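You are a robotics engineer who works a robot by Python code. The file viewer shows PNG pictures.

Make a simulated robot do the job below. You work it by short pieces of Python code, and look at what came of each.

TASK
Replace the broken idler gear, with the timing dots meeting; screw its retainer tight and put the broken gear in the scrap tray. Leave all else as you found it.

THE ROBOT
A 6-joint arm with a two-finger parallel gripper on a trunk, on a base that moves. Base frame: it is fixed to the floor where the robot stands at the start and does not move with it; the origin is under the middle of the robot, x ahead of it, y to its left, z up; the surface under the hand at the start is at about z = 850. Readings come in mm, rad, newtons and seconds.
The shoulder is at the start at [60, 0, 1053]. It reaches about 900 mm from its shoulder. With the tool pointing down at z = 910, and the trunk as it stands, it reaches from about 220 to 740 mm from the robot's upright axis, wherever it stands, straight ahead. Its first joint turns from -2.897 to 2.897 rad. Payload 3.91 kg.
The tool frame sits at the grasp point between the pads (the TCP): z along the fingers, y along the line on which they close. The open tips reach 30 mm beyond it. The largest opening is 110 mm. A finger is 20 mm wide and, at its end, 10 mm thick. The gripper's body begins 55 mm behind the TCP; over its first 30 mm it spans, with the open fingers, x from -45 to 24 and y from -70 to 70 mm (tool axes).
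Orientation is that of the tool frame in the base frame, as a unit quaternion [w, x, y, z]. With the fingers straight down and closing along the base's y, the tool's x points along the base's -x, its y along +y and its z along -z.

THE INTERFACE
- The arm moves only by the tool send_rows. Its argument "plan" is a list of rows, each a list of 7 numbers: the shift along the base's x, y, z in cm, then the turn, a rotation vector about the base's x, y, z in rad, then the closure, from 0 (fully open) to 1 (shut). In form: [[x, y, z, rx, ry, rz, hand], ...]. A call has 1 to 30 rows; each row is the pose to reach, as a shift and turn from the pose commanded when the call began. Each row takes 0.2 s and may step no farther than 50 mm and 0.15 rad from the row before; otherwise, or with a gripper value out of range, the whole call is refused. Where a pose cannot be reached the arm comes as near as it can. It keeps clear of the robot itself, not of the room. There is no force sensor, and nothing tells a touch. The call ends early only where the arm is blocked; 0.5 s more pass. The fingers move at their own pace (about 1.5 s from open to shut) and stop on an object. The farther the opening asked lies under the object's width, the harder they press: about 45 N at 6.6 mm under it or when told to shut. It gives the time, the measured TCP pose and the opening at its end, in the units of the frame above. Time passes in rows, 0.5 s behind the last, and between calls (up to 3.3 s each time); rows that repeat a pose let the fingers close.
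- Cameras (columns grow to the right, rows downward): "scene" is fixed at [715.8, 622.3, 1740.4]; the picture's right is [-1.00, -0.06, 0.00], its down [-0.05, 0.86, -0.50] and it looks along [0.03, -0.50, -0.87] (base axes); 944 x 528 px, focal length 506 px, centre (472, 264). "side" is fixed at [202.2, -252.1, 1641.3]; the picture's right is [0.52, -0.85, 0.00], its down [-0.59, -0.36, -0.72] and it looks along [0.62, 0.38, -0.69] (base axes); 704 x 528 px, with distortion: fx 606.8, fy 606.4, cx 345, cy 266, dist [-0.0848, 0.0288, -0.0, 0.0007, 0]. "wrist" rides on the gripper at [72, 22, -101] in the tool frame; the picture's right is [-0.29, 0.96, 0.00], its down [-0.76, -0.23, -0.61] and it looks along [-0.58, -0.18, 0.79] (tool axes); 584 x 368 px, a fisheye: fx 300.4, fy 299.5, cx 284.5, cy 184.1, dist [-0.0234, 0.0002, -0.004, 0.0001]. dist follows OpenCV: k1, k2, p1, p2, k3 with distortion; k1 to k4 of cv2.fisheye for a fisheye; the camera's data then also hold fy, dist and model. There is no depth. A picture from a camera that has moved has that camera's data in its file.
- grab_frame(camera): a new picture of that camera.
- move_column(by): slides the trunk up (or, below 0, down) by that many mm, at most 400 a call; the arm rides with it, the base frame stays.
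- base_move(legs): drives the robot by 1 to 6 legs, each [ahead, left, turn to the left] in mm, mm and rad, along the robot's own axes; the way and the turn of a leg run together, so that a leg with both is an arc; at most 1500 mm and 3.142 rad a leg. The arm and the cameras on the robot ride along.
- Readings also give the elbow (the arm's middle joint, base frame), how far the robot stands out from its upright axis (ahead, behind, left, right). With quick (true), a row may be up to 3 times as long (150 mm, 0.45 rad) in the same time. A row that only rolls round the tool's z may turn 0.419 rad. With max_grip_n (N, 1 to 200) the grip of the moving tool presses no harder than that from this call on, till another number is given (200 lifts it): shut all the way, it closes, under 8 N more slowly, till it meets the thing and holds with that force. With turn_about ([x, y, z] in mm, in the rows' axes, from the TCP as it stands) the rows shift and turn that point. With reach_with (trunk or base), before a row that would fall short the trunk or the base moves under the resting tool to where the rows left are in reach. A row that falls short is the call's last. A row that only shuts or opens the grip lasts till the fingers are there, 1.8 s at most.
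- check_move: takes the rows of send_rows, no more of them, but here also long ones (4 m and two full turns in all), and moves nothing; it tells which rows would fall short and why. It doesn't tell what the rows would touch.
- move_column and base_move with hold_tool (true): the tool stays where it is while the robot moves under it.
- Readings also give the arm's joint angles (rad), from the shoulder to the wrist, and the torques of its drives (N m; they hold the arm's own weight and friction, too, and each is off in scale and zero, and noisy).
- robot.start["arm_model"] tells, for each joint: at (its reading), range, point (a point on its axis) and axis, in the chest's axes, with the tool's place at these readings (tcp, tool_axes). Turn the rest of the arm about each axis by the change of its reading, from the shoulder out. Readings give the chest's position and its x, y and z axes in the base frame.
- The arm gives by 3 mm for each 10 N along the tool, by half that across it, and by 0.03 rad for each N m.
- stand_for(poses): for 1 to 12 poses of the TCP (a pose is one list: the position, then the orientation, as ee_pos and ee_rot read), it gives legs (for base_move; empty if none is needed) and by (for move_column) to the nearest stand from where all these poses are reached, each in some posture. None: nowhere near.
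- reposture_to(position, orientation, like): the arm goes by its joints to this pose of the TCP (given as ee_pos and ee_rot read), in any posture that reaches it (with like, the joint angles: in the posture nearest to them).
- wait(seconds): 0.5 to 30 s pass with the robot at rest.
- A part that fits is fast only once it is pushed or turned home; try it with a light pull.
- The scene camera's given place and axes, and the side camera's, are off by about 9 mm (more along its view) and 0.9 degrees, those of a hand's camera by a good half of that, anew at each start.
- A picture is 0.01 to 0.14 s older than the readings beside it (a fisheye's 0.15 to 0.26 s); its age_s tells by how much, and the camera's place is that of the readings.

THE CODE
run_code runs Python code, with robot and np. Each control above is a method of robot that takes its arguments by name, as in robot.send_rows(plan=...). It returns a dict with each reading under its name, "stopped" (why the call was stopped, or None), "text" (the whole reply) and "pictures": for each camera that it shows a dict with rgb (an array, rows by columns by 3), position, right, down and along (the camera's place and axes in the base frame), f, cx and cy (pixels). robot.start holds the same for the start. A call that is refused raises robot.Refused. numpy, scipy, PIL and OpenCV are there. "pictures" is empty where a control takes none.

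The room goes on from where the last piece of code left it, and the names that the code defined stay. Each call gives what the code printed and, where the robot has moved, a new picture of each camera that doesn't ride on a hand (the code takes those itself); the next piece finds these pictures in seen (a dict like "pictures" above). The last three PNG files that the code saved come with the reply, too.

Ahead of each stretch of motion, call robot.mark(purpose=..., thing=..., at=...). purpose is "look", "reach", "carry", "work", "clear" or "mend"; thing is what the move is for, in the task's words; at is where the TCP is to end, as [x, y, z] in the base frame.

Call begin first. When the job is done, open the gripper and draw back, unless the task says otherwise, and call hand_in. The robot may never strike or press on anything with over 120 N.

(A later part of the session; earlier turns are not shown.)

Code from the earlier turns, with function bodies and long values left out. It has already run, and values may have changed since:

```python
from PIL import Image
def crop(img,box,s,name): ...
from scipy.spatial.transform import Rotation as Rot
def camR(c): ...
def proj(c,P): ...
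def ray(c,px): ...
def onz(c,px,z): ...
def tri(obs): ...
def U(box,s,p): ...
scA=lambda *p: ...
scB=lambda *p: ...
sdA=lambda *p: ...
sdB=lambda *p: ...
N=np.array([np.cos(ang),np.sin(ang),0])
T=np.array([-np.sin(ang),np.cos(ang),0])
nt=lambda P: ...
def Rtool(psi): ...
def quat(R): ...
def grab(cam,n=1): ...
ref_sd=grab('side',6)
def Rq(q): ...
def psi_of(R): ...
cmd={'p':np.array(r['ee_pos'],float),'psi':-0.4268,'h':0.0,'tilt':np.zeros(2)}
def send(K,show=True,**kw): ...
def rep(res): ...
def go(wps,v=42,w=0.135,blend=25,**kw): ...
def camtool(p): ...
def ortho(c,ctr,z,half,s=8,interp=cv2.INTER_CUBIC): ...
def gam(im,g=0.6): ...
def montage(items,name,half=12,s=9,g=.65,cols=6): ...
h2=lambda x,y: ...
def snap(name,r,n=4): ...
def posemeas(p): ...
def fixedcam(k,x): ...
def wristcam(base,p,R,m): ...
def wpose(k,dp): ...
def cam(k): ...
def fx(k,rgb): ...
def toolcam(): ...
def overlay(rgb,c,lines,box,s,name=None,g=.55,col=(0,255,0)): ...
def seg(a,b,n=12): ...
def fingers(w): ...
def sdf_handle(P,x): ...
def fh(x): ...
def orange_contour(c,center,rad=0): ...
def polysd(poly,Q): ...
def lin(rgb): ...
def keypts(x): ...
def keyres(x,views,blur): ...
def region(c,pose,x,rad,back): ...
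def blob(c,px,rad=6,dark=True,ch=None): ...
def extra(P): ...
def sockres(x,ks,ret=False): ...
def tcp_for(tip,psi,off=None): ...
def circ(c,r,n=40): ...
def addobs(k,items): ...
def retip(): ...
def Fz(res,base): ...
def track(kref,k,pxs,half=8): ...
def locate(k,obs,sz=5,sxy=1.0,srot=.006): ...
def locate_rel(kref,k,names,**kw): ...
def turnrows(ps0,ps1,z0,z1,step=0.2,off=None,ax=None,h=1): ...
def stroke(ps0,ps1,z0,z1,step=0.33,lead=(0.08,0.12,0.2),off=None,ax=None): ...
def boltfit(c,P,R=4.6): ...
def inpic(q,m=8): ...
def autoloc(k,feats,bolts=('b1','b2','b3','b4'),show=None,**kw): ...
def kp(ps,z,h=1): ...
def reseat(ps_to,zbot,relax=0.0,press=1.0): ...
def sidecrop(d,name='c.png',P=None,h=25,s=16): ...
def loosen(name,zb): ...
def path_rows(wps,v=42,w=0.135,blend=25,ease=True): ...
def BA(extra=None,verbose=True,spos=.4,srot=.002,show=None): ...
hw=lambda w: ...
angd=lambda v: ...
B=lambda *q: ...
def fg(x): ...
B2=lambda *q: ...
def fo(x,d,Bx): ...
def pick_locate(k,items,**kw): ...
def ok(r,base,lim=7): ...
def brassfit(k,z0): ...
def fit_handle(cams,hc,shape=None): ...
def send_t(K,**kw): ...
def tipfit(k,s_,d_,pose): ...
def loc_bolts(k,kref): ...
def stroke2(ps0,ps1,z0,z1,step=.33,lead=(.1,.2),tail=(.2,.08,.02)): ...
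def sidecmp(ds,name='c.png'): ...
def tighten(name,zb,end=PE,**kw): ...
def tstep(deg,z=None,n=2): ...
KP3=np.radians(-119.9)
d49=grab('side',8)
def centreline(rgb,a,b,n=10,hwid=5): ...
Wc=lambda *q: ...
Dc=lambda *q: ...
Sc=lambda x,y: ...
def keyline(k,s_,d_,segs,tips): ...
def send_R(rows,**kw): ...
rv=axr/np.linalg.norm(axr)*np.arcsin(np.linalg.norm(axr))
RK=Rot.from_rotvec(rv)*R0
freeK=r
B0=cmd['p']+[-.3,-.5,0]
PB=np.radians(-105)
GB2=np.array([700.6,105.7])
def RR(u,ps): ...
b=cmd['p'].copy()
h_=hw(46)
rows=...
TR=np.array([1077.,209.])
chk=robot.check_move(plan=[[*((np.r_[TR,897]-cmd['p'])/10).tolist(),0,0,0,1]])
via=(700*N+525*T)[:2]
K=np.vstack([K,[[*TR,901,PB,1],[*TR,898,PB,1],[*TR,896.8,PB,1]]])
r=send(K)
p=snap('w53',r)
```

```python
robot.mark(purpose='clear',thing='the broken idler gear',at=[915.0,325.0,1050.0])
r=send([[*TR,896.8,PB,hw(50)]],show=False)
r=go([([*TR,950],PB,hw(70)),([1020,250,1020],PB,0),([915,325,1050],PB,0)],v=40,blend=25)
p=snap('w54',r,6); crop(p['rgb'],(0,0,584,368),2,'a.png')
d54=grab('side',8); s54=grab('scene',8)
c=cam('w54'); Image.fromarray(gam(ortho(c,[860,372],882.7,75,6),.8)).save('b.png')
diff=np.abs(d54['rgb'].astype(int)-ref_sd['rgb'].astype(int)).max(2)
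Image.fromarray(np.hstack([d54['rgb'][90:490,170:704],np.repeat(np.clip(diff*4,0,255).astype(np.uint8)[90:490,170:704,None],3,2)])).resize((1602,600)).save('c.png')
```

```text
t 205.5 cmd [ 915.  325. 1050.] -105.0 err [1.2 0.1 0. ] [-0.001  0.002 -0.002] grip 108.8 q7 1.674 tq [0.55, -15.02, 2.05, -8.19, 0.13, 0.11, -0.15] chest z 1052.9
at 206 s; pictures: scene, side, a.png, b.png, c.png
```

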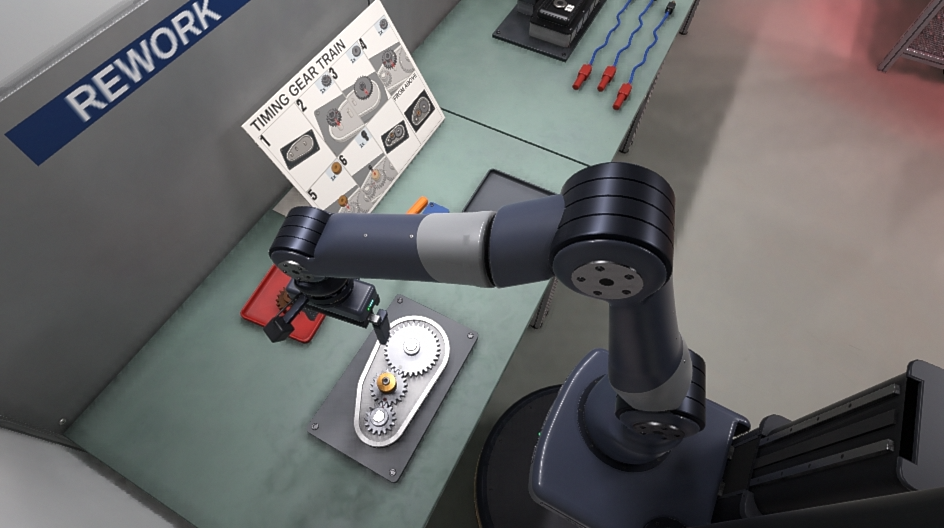

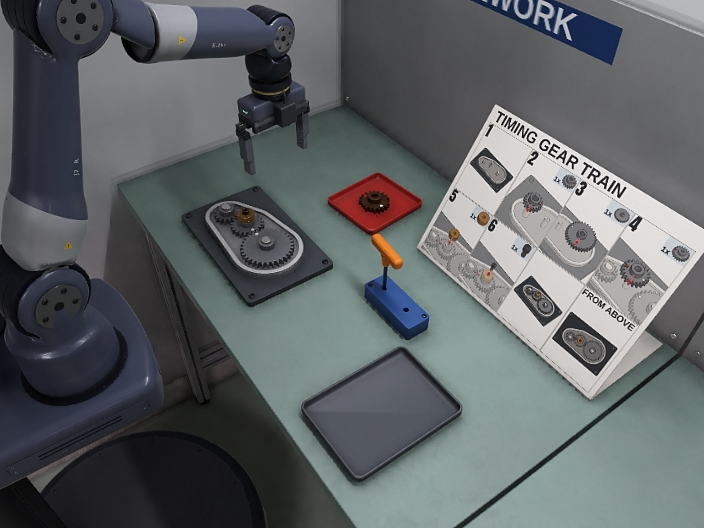

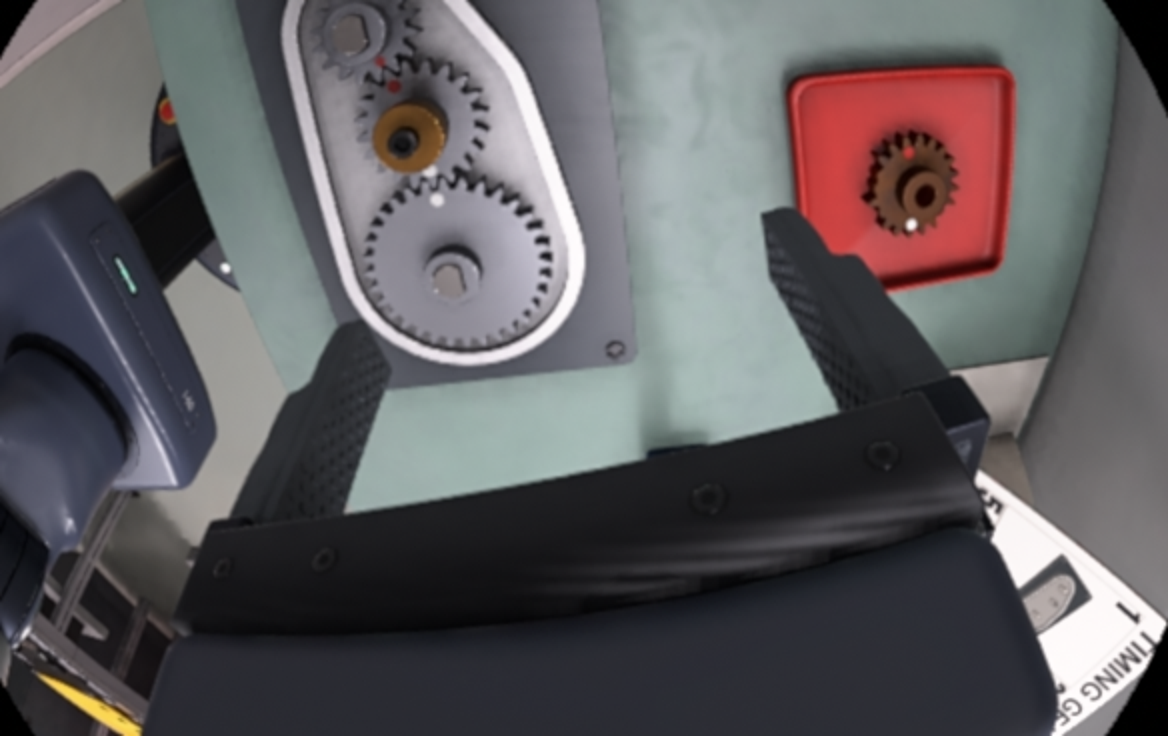

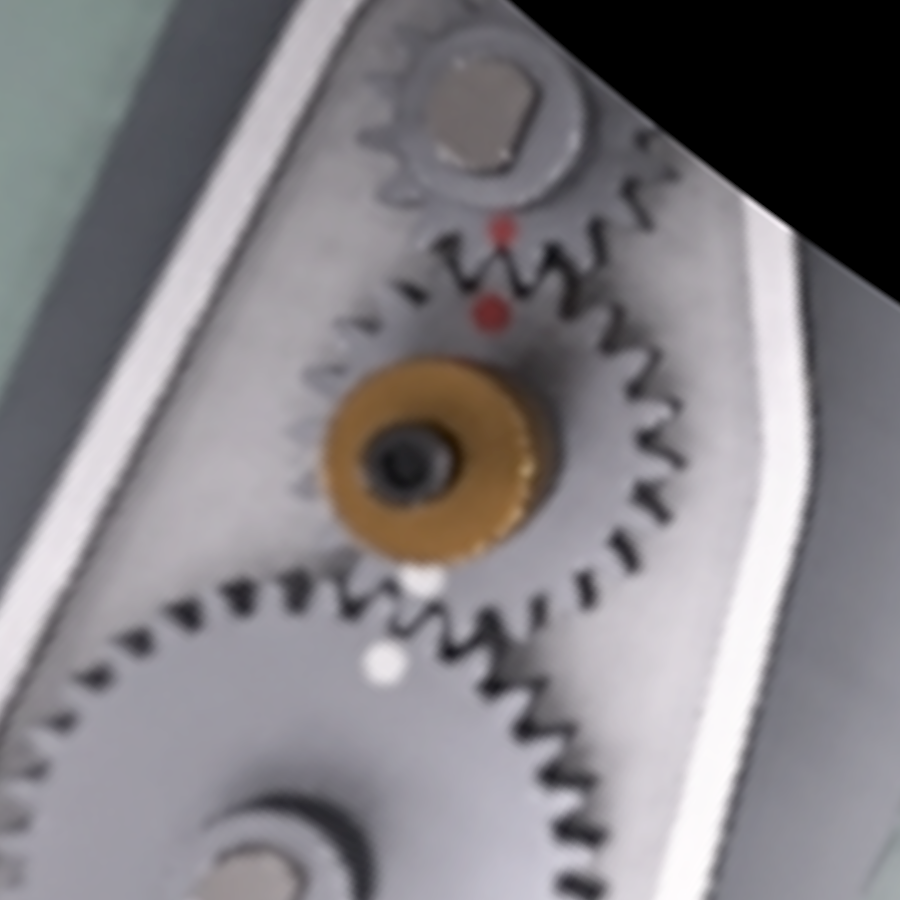

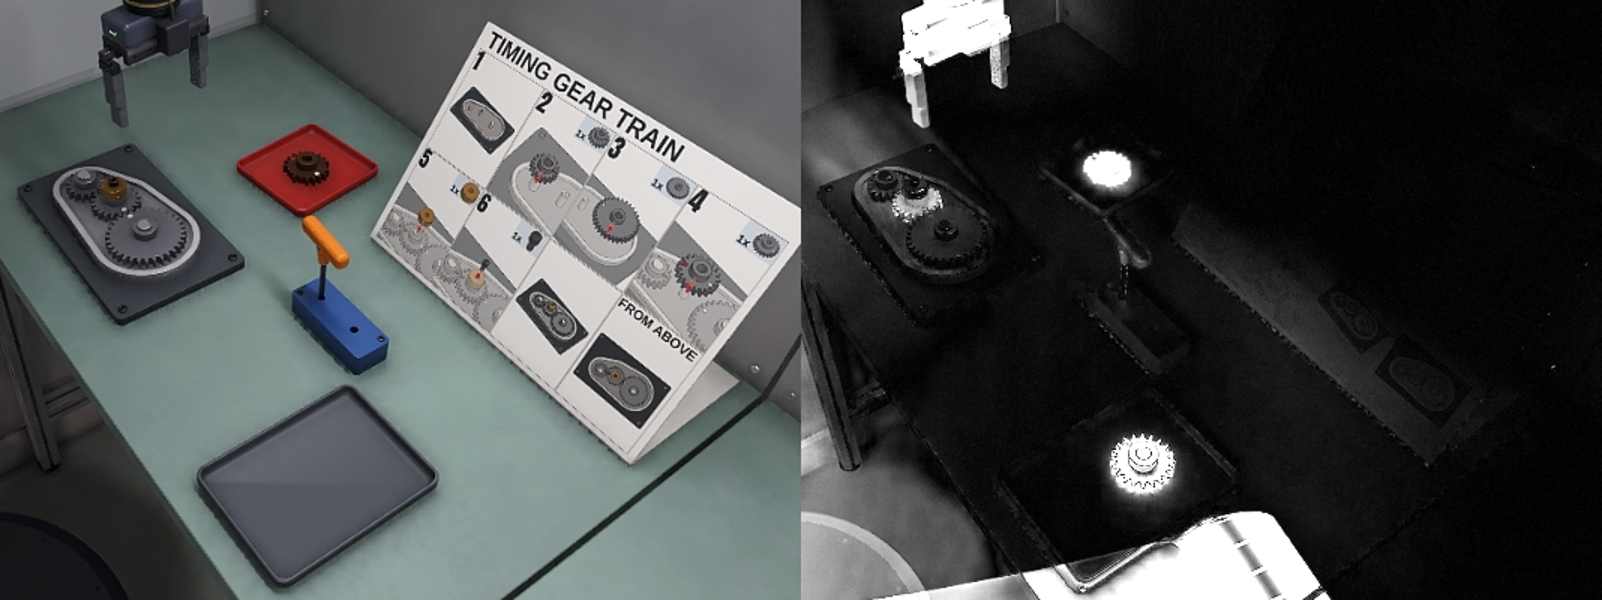

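Request:
hand_in()

```text
Handed in.
```

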